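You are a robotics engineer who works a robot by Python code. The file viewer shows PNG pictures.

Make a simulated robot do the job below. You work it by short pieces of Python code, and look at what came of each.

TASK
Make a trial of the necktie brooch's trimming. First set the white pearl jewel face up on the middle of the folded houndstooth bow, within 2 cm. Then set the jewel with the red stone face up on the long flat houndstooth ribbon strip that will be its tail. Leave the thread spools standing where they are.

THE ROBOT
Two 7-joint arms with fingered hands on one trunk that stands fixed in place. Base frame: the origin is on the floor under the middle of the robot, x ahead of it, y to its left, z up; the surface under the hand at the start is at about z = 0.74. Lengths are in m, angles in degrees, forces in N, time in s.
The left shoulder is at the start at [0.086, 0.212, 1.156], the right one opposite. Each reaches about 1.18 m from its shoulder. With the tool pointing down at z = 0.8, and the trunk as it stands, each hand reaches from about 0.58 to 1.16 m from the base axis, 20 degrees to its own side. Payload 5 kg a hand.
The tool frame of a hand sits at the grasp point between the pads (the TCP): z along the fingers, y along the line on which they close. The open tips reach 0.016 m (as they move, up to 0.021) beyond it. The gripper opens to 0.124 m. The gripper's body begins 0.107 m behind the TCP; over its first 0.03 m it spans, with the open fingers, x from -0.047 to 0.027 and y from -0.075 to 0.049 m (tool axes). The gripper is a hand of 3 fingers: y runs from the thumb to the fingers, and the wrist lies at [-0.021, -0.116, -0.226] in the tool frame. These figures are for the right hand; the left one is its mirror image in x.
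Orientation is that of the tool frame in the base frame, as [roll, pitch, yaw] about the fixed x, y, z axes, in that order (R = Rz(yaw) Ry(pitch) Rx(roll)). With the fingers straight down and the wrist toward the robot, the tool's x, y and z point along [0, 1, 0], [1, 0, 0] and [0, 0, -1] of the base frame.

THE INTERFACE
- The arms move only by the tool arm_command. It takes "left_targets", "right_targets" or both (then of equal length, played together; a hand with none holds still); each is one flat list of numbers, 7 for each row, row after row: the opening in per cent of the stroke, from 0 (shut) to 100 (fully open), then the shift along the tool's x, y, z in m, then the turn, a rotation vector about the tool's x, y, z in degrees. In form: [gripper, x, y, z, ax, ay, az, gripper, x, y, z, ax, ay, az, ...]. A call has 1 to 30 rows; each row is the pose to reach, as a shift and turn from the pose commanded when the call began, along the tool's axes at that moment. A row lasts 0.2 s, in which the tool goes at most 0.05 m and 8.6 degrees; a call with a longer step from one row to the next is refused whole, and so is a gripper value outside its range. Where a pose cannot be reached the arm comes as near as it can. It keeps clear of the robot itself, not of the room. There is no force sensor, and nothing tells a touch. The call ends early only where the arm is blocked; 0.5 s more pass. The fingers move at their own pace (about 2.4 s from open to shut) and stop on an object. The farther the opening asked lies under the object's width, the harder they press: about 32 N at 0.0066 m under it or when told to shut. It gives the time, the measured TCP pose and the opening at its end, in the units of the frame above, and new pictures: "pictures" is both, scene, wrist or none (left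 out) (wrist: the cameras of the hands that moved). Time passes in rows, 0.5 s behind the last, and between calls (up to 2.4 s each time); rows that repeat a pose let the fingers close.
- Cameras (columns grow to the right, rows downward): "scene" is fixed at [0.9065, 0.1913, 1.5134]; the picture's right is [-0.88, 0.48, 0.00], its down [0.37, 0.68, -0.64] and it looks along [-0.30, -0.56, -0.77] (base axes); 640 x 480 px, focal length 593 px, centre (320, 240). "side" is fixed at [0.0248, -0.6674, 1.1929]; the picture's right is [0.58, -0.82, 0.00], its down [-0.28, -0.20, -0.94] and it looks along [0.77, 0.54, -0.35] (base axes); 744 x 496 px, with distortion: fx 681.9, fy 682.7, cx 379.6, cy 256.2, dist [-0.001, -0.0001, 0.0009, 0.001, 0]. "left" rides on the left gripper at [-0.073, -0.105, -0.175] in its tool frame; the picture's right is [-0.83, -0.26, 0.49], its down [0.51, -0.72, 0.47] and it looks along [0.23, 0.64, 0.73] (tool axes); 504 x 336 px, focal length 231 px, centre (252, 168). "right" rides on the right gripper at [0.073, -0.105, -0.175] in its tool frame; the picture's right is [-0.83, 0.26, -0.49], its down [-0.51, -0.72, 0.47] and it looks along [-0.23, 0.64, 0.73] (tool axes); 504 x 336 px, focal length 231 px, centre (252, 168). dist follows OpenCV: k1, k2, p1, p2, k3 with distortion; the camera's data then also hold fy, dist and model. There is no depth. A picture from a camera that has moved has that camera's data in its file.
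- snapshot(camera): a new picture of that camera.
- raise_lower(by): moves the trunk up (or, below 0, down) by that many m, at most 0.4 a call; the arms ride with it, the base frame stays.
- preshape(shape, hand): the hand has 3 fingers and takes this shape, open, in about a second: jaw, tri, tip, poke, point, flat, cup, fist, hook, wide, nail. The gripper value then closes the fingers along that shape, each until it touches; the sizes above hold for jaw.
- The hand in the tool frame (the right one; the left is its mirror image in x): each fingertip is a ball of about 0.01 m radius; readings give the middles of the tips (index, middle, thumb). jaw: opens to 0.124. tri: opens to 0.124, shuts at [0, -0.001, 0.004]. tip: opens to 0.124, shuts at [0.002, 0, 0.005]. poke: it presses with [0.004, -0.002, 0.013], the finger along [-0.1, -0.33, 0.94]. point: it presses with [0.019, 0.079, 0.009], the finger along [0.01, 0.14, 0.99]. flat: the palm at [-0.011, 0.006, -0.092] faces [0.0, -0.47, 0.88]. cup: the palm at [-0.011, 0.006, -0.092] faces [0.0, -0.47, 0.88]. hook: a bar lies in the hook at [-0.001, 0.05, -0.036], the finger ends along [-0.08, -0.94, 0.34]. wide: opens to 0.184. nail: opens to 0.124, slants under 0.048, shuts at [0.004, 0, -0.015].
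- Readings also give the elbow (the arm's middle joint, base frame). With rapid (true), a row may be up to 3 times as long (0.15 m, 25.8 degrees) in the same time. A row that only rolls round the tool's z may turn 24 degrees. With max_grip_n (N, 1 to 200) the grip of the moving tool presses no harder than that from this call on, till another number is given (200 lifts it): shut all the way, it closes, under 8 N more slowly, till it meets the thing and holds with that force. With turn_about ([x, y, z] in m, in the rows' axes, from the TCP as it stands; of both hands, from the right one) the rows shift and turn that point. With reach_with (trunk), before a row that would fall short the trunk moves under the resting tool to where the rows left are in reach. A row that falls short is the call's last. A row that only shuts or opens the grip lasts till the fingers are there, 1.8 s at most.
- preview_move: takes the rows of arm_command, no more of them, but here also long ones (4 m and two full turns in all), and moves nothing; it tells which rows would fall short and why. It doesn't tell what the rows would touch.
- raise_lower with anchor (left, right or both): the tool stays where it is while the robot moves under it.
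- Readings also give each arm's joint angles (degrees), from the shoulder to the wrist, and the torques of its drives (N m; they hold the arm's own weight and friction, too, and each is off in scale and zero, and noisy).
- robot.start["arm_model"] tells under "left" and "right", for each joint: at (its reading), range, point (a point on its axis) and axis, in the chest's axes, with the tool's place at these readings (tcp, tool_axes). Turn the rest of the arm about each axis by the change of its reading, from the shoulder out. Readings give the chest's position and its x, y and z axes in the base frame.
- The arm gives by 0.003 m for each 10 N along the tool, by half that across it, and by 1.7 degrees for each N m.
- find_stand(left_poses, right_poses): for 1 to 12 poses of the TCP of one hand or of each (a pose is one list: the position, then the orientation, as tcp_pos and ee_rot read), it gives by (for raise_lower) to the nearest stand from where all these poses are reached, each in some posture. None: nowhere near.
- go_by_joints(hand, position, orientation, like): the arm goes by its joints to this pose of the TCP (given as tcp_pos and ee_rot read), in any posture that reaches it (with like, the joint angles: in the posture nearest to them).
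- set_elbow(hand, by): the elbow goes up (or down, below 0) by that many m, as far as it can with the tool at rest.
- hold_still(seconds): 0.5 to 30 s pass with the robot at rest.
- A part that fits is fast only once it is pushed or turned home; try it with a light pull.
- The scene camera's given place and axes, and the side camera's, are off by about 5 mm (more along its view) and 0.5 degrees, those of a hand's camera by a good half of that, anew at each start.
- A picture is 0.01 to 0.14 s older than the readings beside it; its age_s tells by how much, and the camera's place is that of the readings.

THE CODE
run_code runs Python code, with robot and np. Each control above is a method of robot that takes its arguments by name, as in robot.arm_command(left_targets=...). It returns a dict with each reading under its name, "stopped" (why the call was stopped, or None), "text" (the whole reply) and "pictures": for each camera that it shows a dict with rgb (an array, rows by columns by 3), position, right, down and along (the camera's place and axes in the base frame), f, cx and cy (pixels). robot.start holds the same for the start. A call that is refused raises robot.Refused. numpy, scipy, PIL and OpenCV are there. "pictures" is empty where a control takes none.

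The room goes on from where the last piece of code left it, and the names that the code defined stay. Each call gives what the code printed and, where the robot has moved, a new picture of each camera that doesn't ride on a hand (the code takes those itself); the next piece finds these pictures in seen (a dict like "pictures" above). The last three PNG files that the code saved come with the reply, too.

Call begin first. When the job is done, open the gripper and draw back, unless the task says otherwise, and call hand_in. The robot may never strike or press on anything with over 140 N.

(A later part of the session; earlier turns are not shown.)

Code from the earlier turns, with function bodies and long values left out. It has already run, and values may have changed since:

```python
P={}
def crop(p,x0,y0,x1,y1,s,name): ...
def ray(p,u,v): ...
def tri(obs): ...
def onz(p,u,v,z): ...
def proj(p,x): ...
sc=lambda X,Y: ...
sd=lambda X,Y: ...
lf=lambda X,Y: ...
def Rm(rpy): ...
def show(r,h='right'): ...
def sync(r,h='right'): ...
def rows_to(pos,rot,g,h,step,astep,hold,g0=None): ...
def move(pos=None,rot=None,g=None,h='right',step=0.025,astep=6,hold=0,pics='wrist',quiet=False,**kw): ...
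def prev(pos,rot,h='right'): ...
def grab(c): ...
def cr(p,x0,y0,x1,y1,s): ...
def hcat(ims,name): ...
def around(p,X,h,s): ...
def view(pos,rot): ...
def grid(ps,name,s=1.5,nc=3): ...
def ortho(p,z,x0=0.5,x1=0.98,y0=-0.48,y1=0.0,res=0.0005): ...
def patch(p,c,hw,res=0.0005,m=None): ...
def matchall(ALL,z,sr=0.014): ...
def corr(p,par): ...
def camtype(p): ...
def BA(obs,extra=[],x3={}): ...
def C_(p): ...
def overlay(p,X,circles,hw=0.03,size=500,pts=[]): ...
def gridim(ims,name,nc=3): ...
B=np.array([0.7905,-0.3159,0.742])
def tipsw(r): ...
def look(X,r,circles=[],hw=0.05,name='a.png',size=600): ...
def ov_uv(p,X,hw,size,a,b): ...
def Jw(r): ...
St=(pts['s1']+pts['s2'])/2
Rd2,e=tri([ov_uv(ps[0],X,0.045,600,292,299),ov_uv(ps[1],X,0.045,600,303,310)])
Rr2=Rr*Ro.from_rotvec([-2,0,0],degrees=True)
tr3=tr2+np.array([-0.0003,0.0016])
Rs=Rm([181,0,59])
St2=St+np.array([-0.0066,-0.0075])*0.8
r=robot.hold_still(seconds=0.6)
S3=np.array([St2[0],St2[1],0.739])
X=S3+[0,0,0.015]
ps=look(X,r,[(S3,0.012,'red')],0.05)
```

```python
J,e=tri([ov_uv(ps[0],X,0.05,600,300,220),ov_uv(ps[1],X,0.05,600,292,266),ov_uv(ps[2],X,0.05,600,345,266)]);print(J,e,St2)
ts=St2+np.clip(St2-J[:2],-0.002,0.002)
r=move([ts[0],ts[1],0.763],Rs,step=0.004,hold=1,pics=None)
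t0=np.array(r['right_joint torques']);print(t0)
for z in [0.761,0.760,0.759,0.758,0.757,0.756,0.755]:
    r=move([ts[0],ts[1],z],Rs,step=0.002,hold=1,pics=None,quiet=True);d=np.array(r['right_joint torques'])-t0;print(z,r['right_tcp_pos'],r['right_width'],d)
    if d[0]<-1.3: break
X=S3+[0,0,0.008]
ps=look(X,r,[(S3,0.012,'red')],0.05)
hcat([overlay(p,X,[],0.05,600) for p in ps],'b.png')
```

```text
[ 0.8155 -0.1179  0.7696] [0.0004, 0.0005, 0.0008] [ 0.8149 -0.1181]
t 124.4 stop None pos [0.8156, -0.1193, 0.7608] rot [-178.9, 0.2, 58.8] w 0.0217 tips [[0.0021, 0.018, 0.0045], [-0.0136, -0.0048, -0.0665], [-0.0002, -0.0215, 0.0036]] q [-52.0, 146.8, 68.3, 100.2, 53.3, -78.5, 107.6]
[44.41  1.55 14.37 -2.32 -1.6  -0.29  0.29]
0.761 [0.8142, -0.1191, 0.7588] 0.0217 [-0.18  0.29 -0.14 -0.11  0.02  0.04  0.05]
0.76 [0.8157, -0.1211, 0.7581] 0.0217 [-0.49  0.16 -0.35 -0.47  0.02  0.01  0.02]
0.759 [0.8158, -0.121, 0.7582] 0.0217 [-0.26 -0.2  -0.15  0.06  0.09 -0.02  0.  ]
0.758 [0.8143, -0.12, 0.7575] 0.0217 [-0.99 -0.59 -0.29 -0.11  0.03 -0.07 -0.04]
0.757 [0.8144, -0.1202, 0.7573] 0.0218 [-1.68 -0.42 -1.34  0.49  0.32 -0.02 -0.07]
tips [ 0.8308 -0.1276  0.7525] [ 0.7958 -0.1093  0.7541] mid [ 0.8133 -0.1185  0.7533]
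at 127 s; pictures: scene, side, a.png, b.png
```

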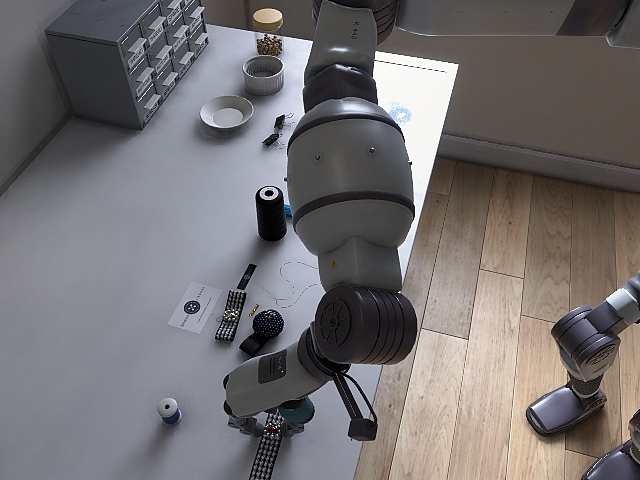

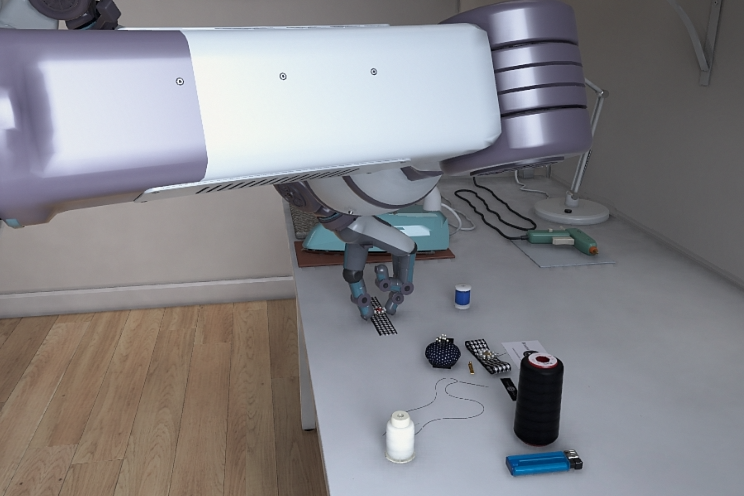

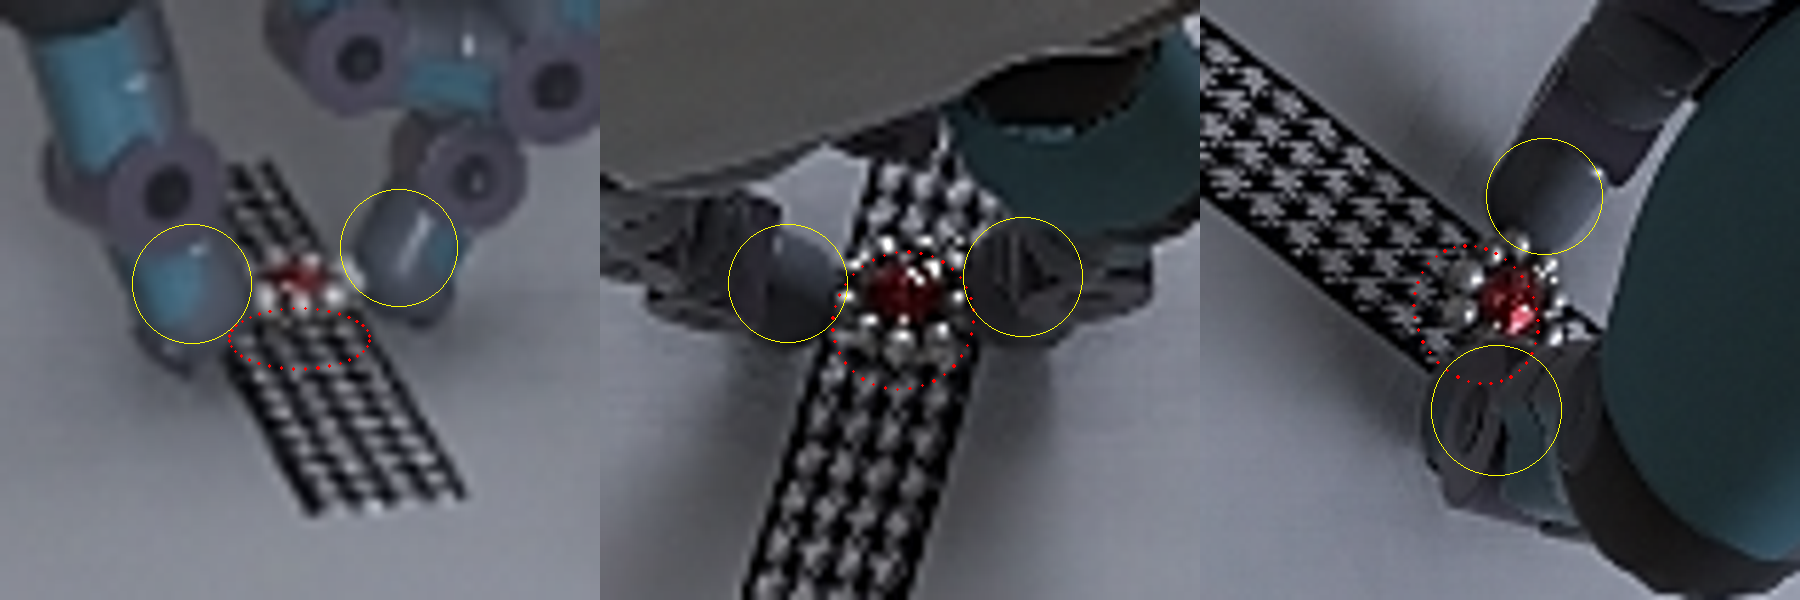

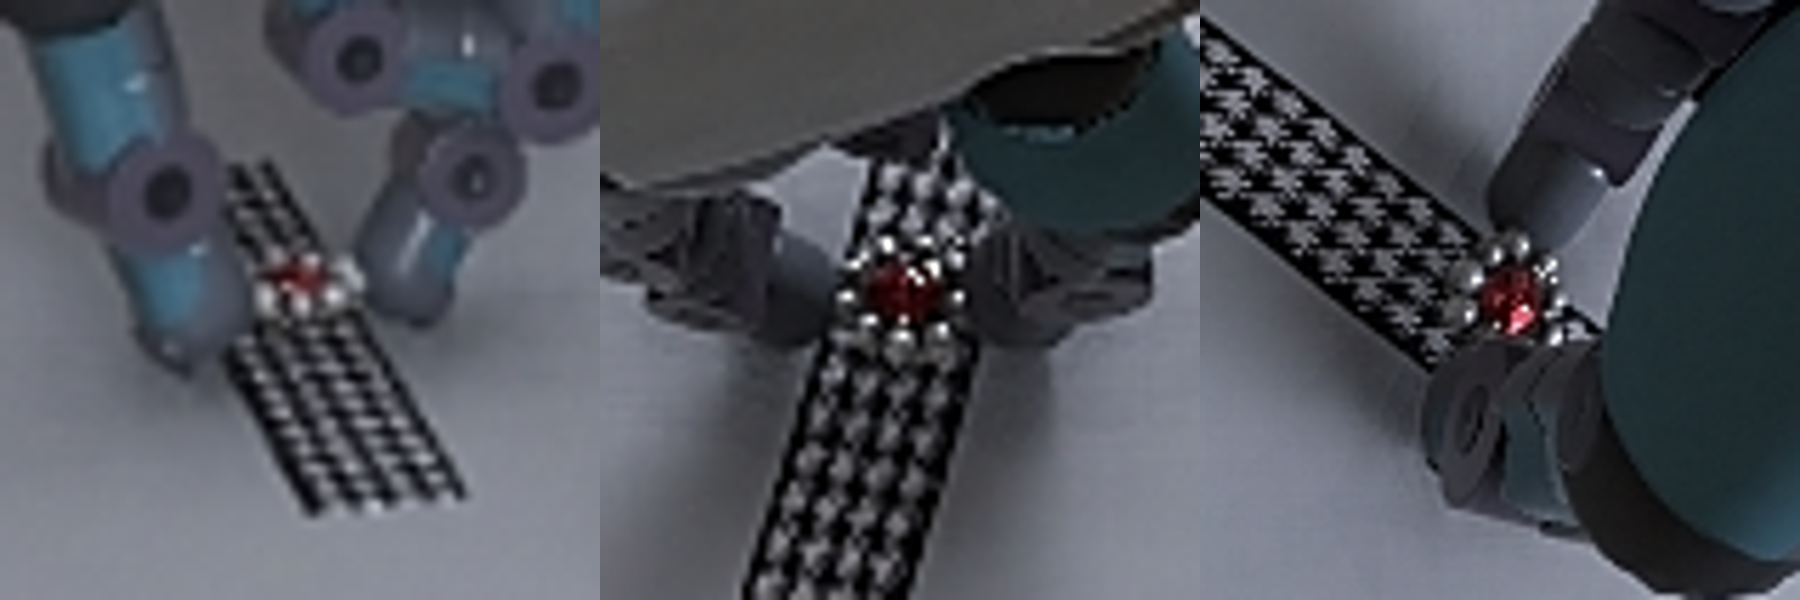

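```python
r=move([ts[0],ts[1],0.7582],Rs,step=0.002,hold=0,pics=None);print(np.array(r['right_joint torques'])-t0)
r=move(g=22,hold=3,pics=None)
r=robot.hold_still(seconds=1.0);show(r)
ps=look(X,r,[(S3,0.012,'red')],0.05)
hcat([overlay(p,X,[],0.05,600) for p in ps],'a.png')
```

```text
t 127.6 stop None pos [0.8143, -0.1201, 0.7574] rot [-179.0, 0.2, 59.0] w 0.0218 tips [[0.0021, 0.018, 0.0045], [-0.0136, -0.0048, -0.0665], [-0.0002, -0.0215, 0.0036]] q [-53.0, 146.7, 69.0, 100.1, 52.5, -78.8, 107.5]
[-0.7  -0.87 -0.92  0.5   0.3  -0.12 -0.07]
t 129.2 stop None pos [0.8141, -0.12, 0.7577] rot [-179.0, 0.3, 59.0] w 0.0236 tips [[0.0018, 0.0194, 0.0042], [-0.0136, -0.0048, -0.0665], [-0.0007, -0.0231, 0.0025]] q [-53.0, 146.7, 69.0, 100.1, 52.6, -78.8, 107.5]
t 130.2 stop None pos [0.814, -0.12, 0.7577] rot [-179.0, 0.3, 59.0] w 0.024 tips [[0.0018, 0.0194, 0.0042], [-0.0136, -0.0048, -0.0665], [-0.0007, -0.0231, 0.0025]] q [-53.0, 146.7, 69.0, 100.1, 52.6, -78.8, 107.5]
tips [ 0.8315 -0.1284  0.7532] [ 0.7938 -0.1087  0.7556] mid [ 0.8126 -0.1186  0.7544]
at 130 s; pictures: scene, side, a.png
```

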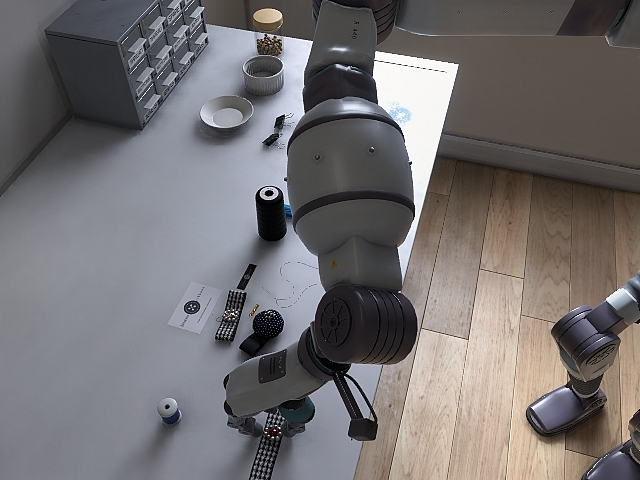

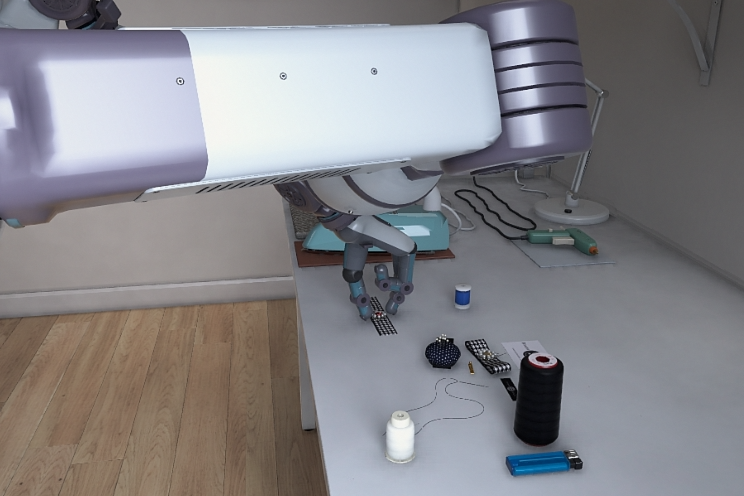

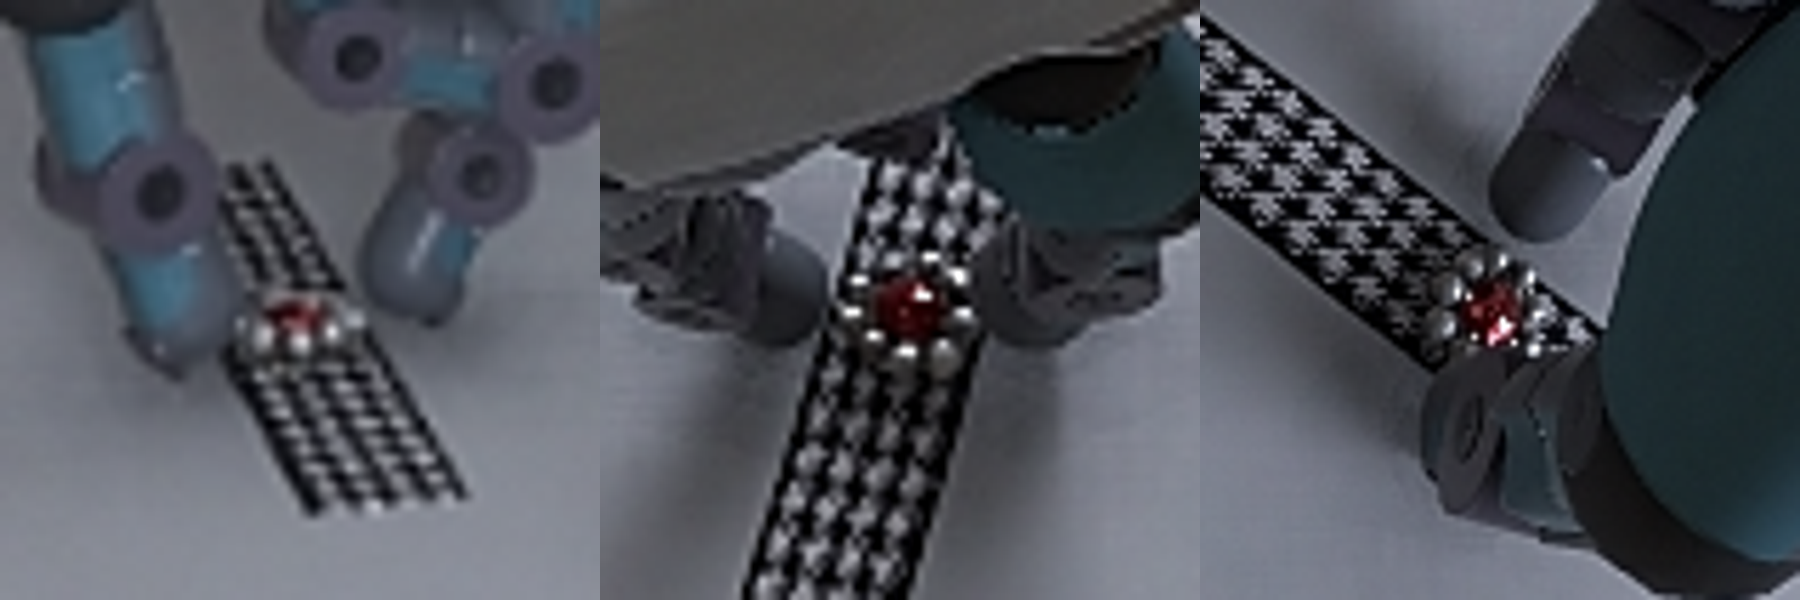

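```python
r=move([ts[0],ts[1],0.775],Rs,step=0.003,pics=None)
r=move([ts[0],ts[1],0.87],Rs,step=0.015,pics=None)
pa=view([0.80,-0.24,0.88],[180,0,70])
pb=view([0.76,-0.33,0.90],[180,0,90])
r=move([0.62,-0.42,1.0],[180,0,90],g=100,pics=None)
r=robot.hold_still(seconds=3.0);show(r)
E={c:grab(c) for c in ['scene','side']}
hcat([cr(P['scene'],130,170,400,480,3),cr(E['scene'],130,170,400,480,3)],'a.png')
hcat([cr(P['side'],330,260,620,490,3),cr(E['side'],330,260,620,490,3)],'b.png')
gridim([overlay(q,B,[(B,0.02,'lime')],0.055,500) for q in [E['side'],E['scene'],pb]]+[overlay(q,S3,[],0.055,500) for q in [E['side'],E['scene'],pa]],'c.png')
```

```text
t 131.8 stop None pos [0.8146, -0.1193, 0.7745] rot [-179.0, 0.2, 59.0] w 0.0278 tips [[0.0019, 0.0232, 0.0053], [-0.0132, -0.0056, -0.0573], [-0.0004, -0.0241, 0.0022]] q [-51.6, 146.4, 69.4, 100.7, 53.8, -79.5, 107.0]
t 133.8 stop None pos [0.8155, -0.1177, 0.87] rot [-179.0, 0.2, 59.0] w 0.0278 tips [[0.0019, 0.0232, 0.0053], [-0.0132, -0.0056, -0.0573], [-0.0004, -0.0241, 0.0022]] q [-44.5, 145.2, 72.5, 102.6, 60.7, -83.8, 102.8]
t 136.3 stop None pos [0.8005, -0.2399, 0.878] rot [179.7, 0.2, 69.8] w 0.0278 tips [[0.0019, 0.0232, 0.0053], [-0.0132, -0.0056, -0.0573], [-0.0004, -0.0241, 0.0022]] q [-41.7, 129.3, 70.1, 109.2, 57.3, -72.9, 86.2]
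t 139.0 stop None pos [0.7612, -0.3292, 0.8985] rot [-179.9, 0.2, 89.7] w 0.0278 tips [[0.0019, 0.0232, 0.0053], [-0.0132, -0.0056, -0.0573], [-0.0004, -0.0241, 0.0022]] q [-37.8, 114.0, 68.7, 112.8, 64.4, -58.7, 55.7]
t 141.1 stop None pos [0.621, -0.4212, 1.0006] rot [179.7, 0.2, 89.9] w 0.1186 tips [[0.0, 0.0707, 0.0029], [-0.0132, -0.0056, -0.0573], [0.0002, -0.0716, 0.0018]] q [-23.1, 92.7, 72.0, 126.0, 75.6, -71.9, 41.2]
t 144.1 stop None pos [0.6199, -0.4193, 1.0001] rot [-180.0, 0.2, 89.8] w 0.1186 tips [[0.0, 0.0707, 0.0029], [-0.0132, -0.0056, -0.0573], [0.0002, -0.0716, 0.0018]] q [-23.1, 92.9, 72.0, 126.0, 75.7, -72.1, 41.2]
at 144 s; pictures: scene, side, a.png, b.png, c.png
```

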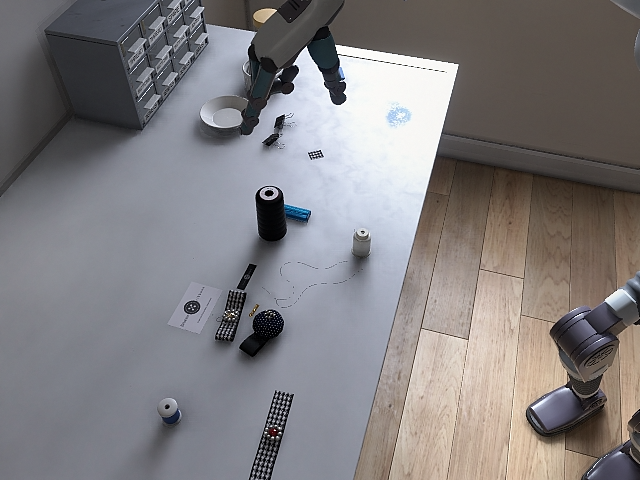

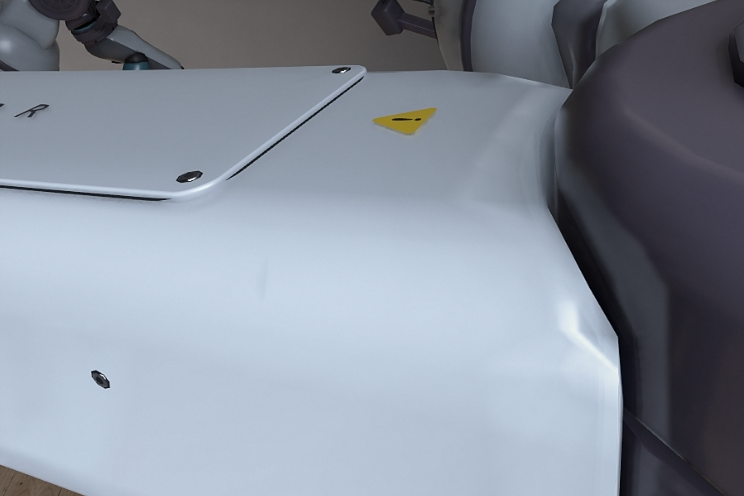

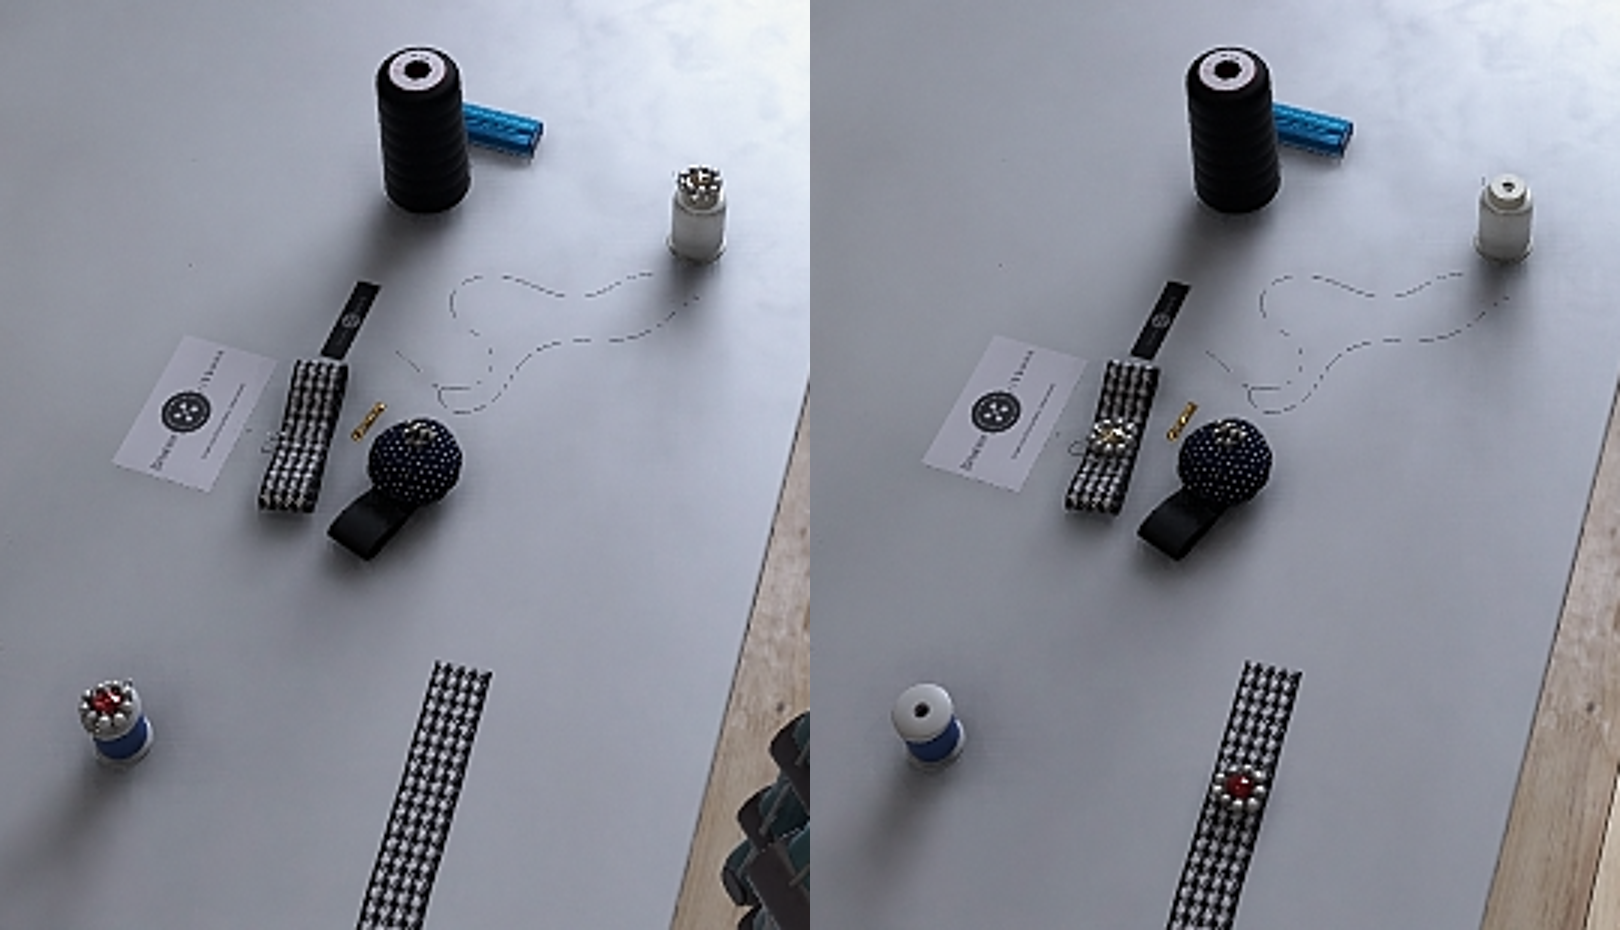

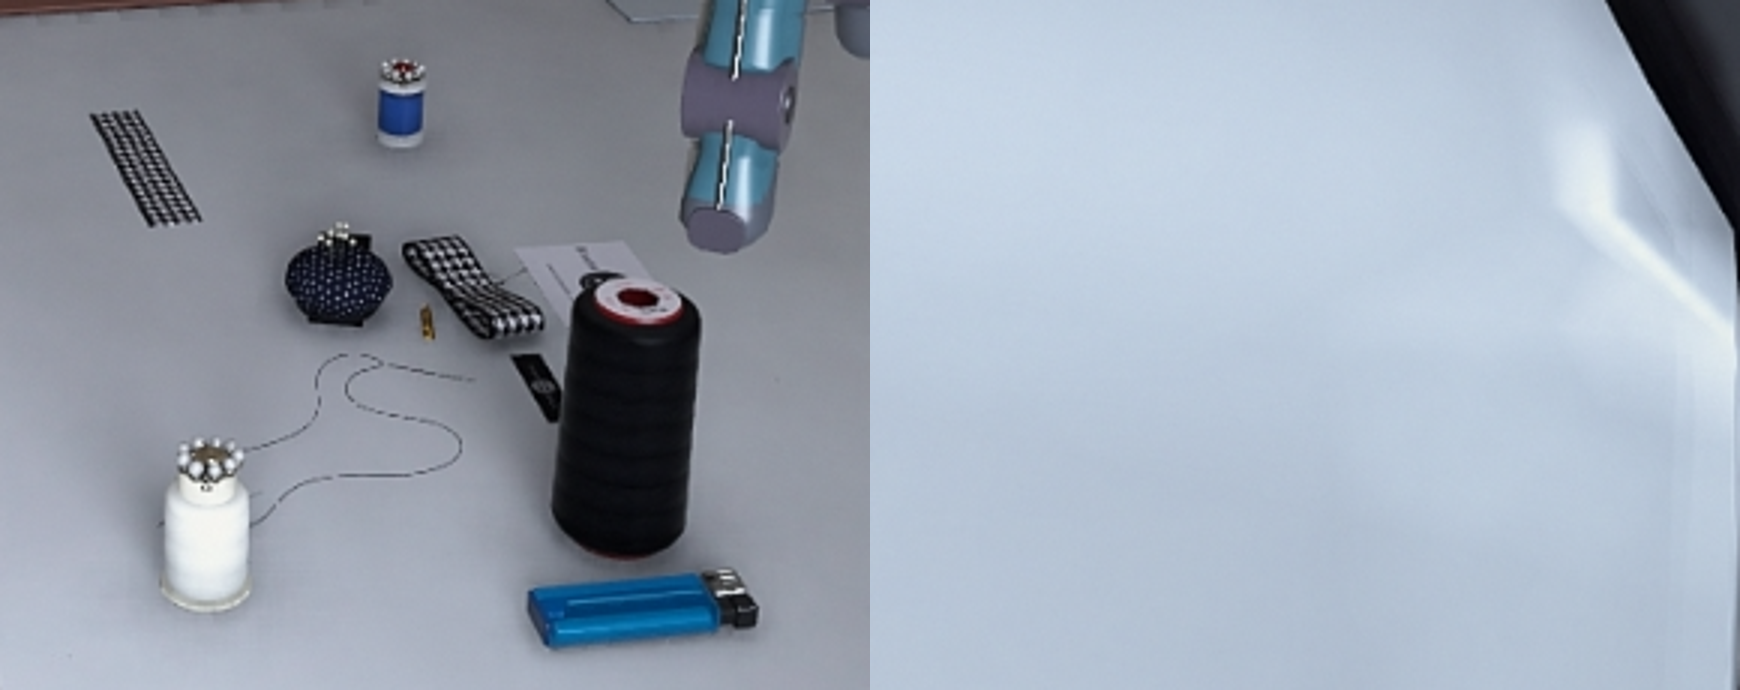

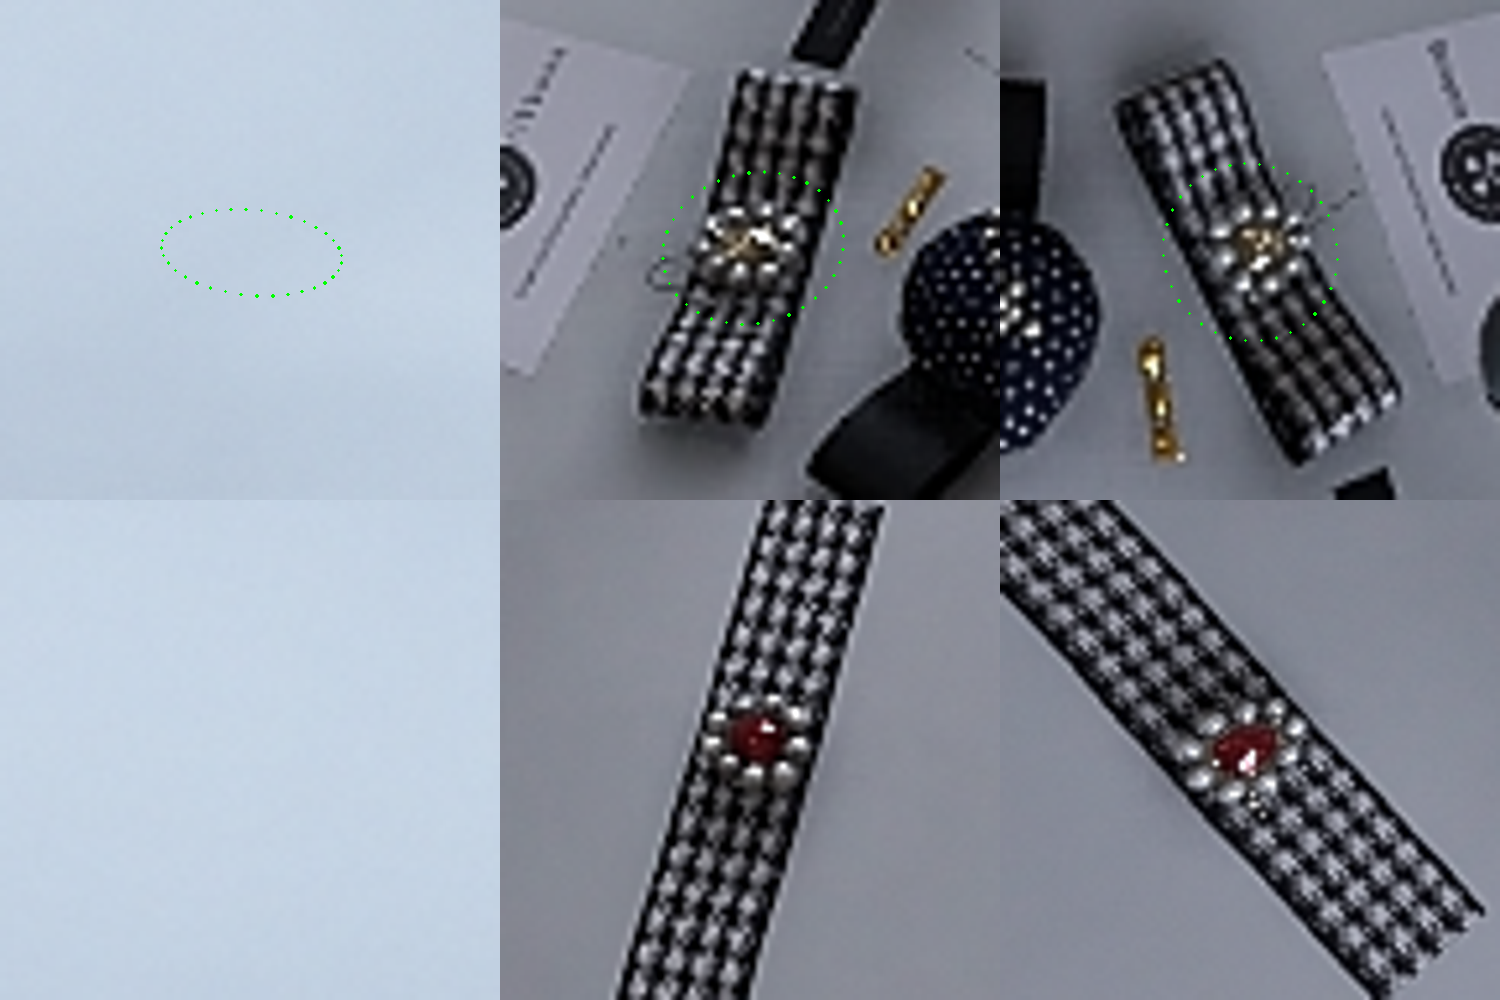

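Request:
hand_in()

```text
Handed in.
```

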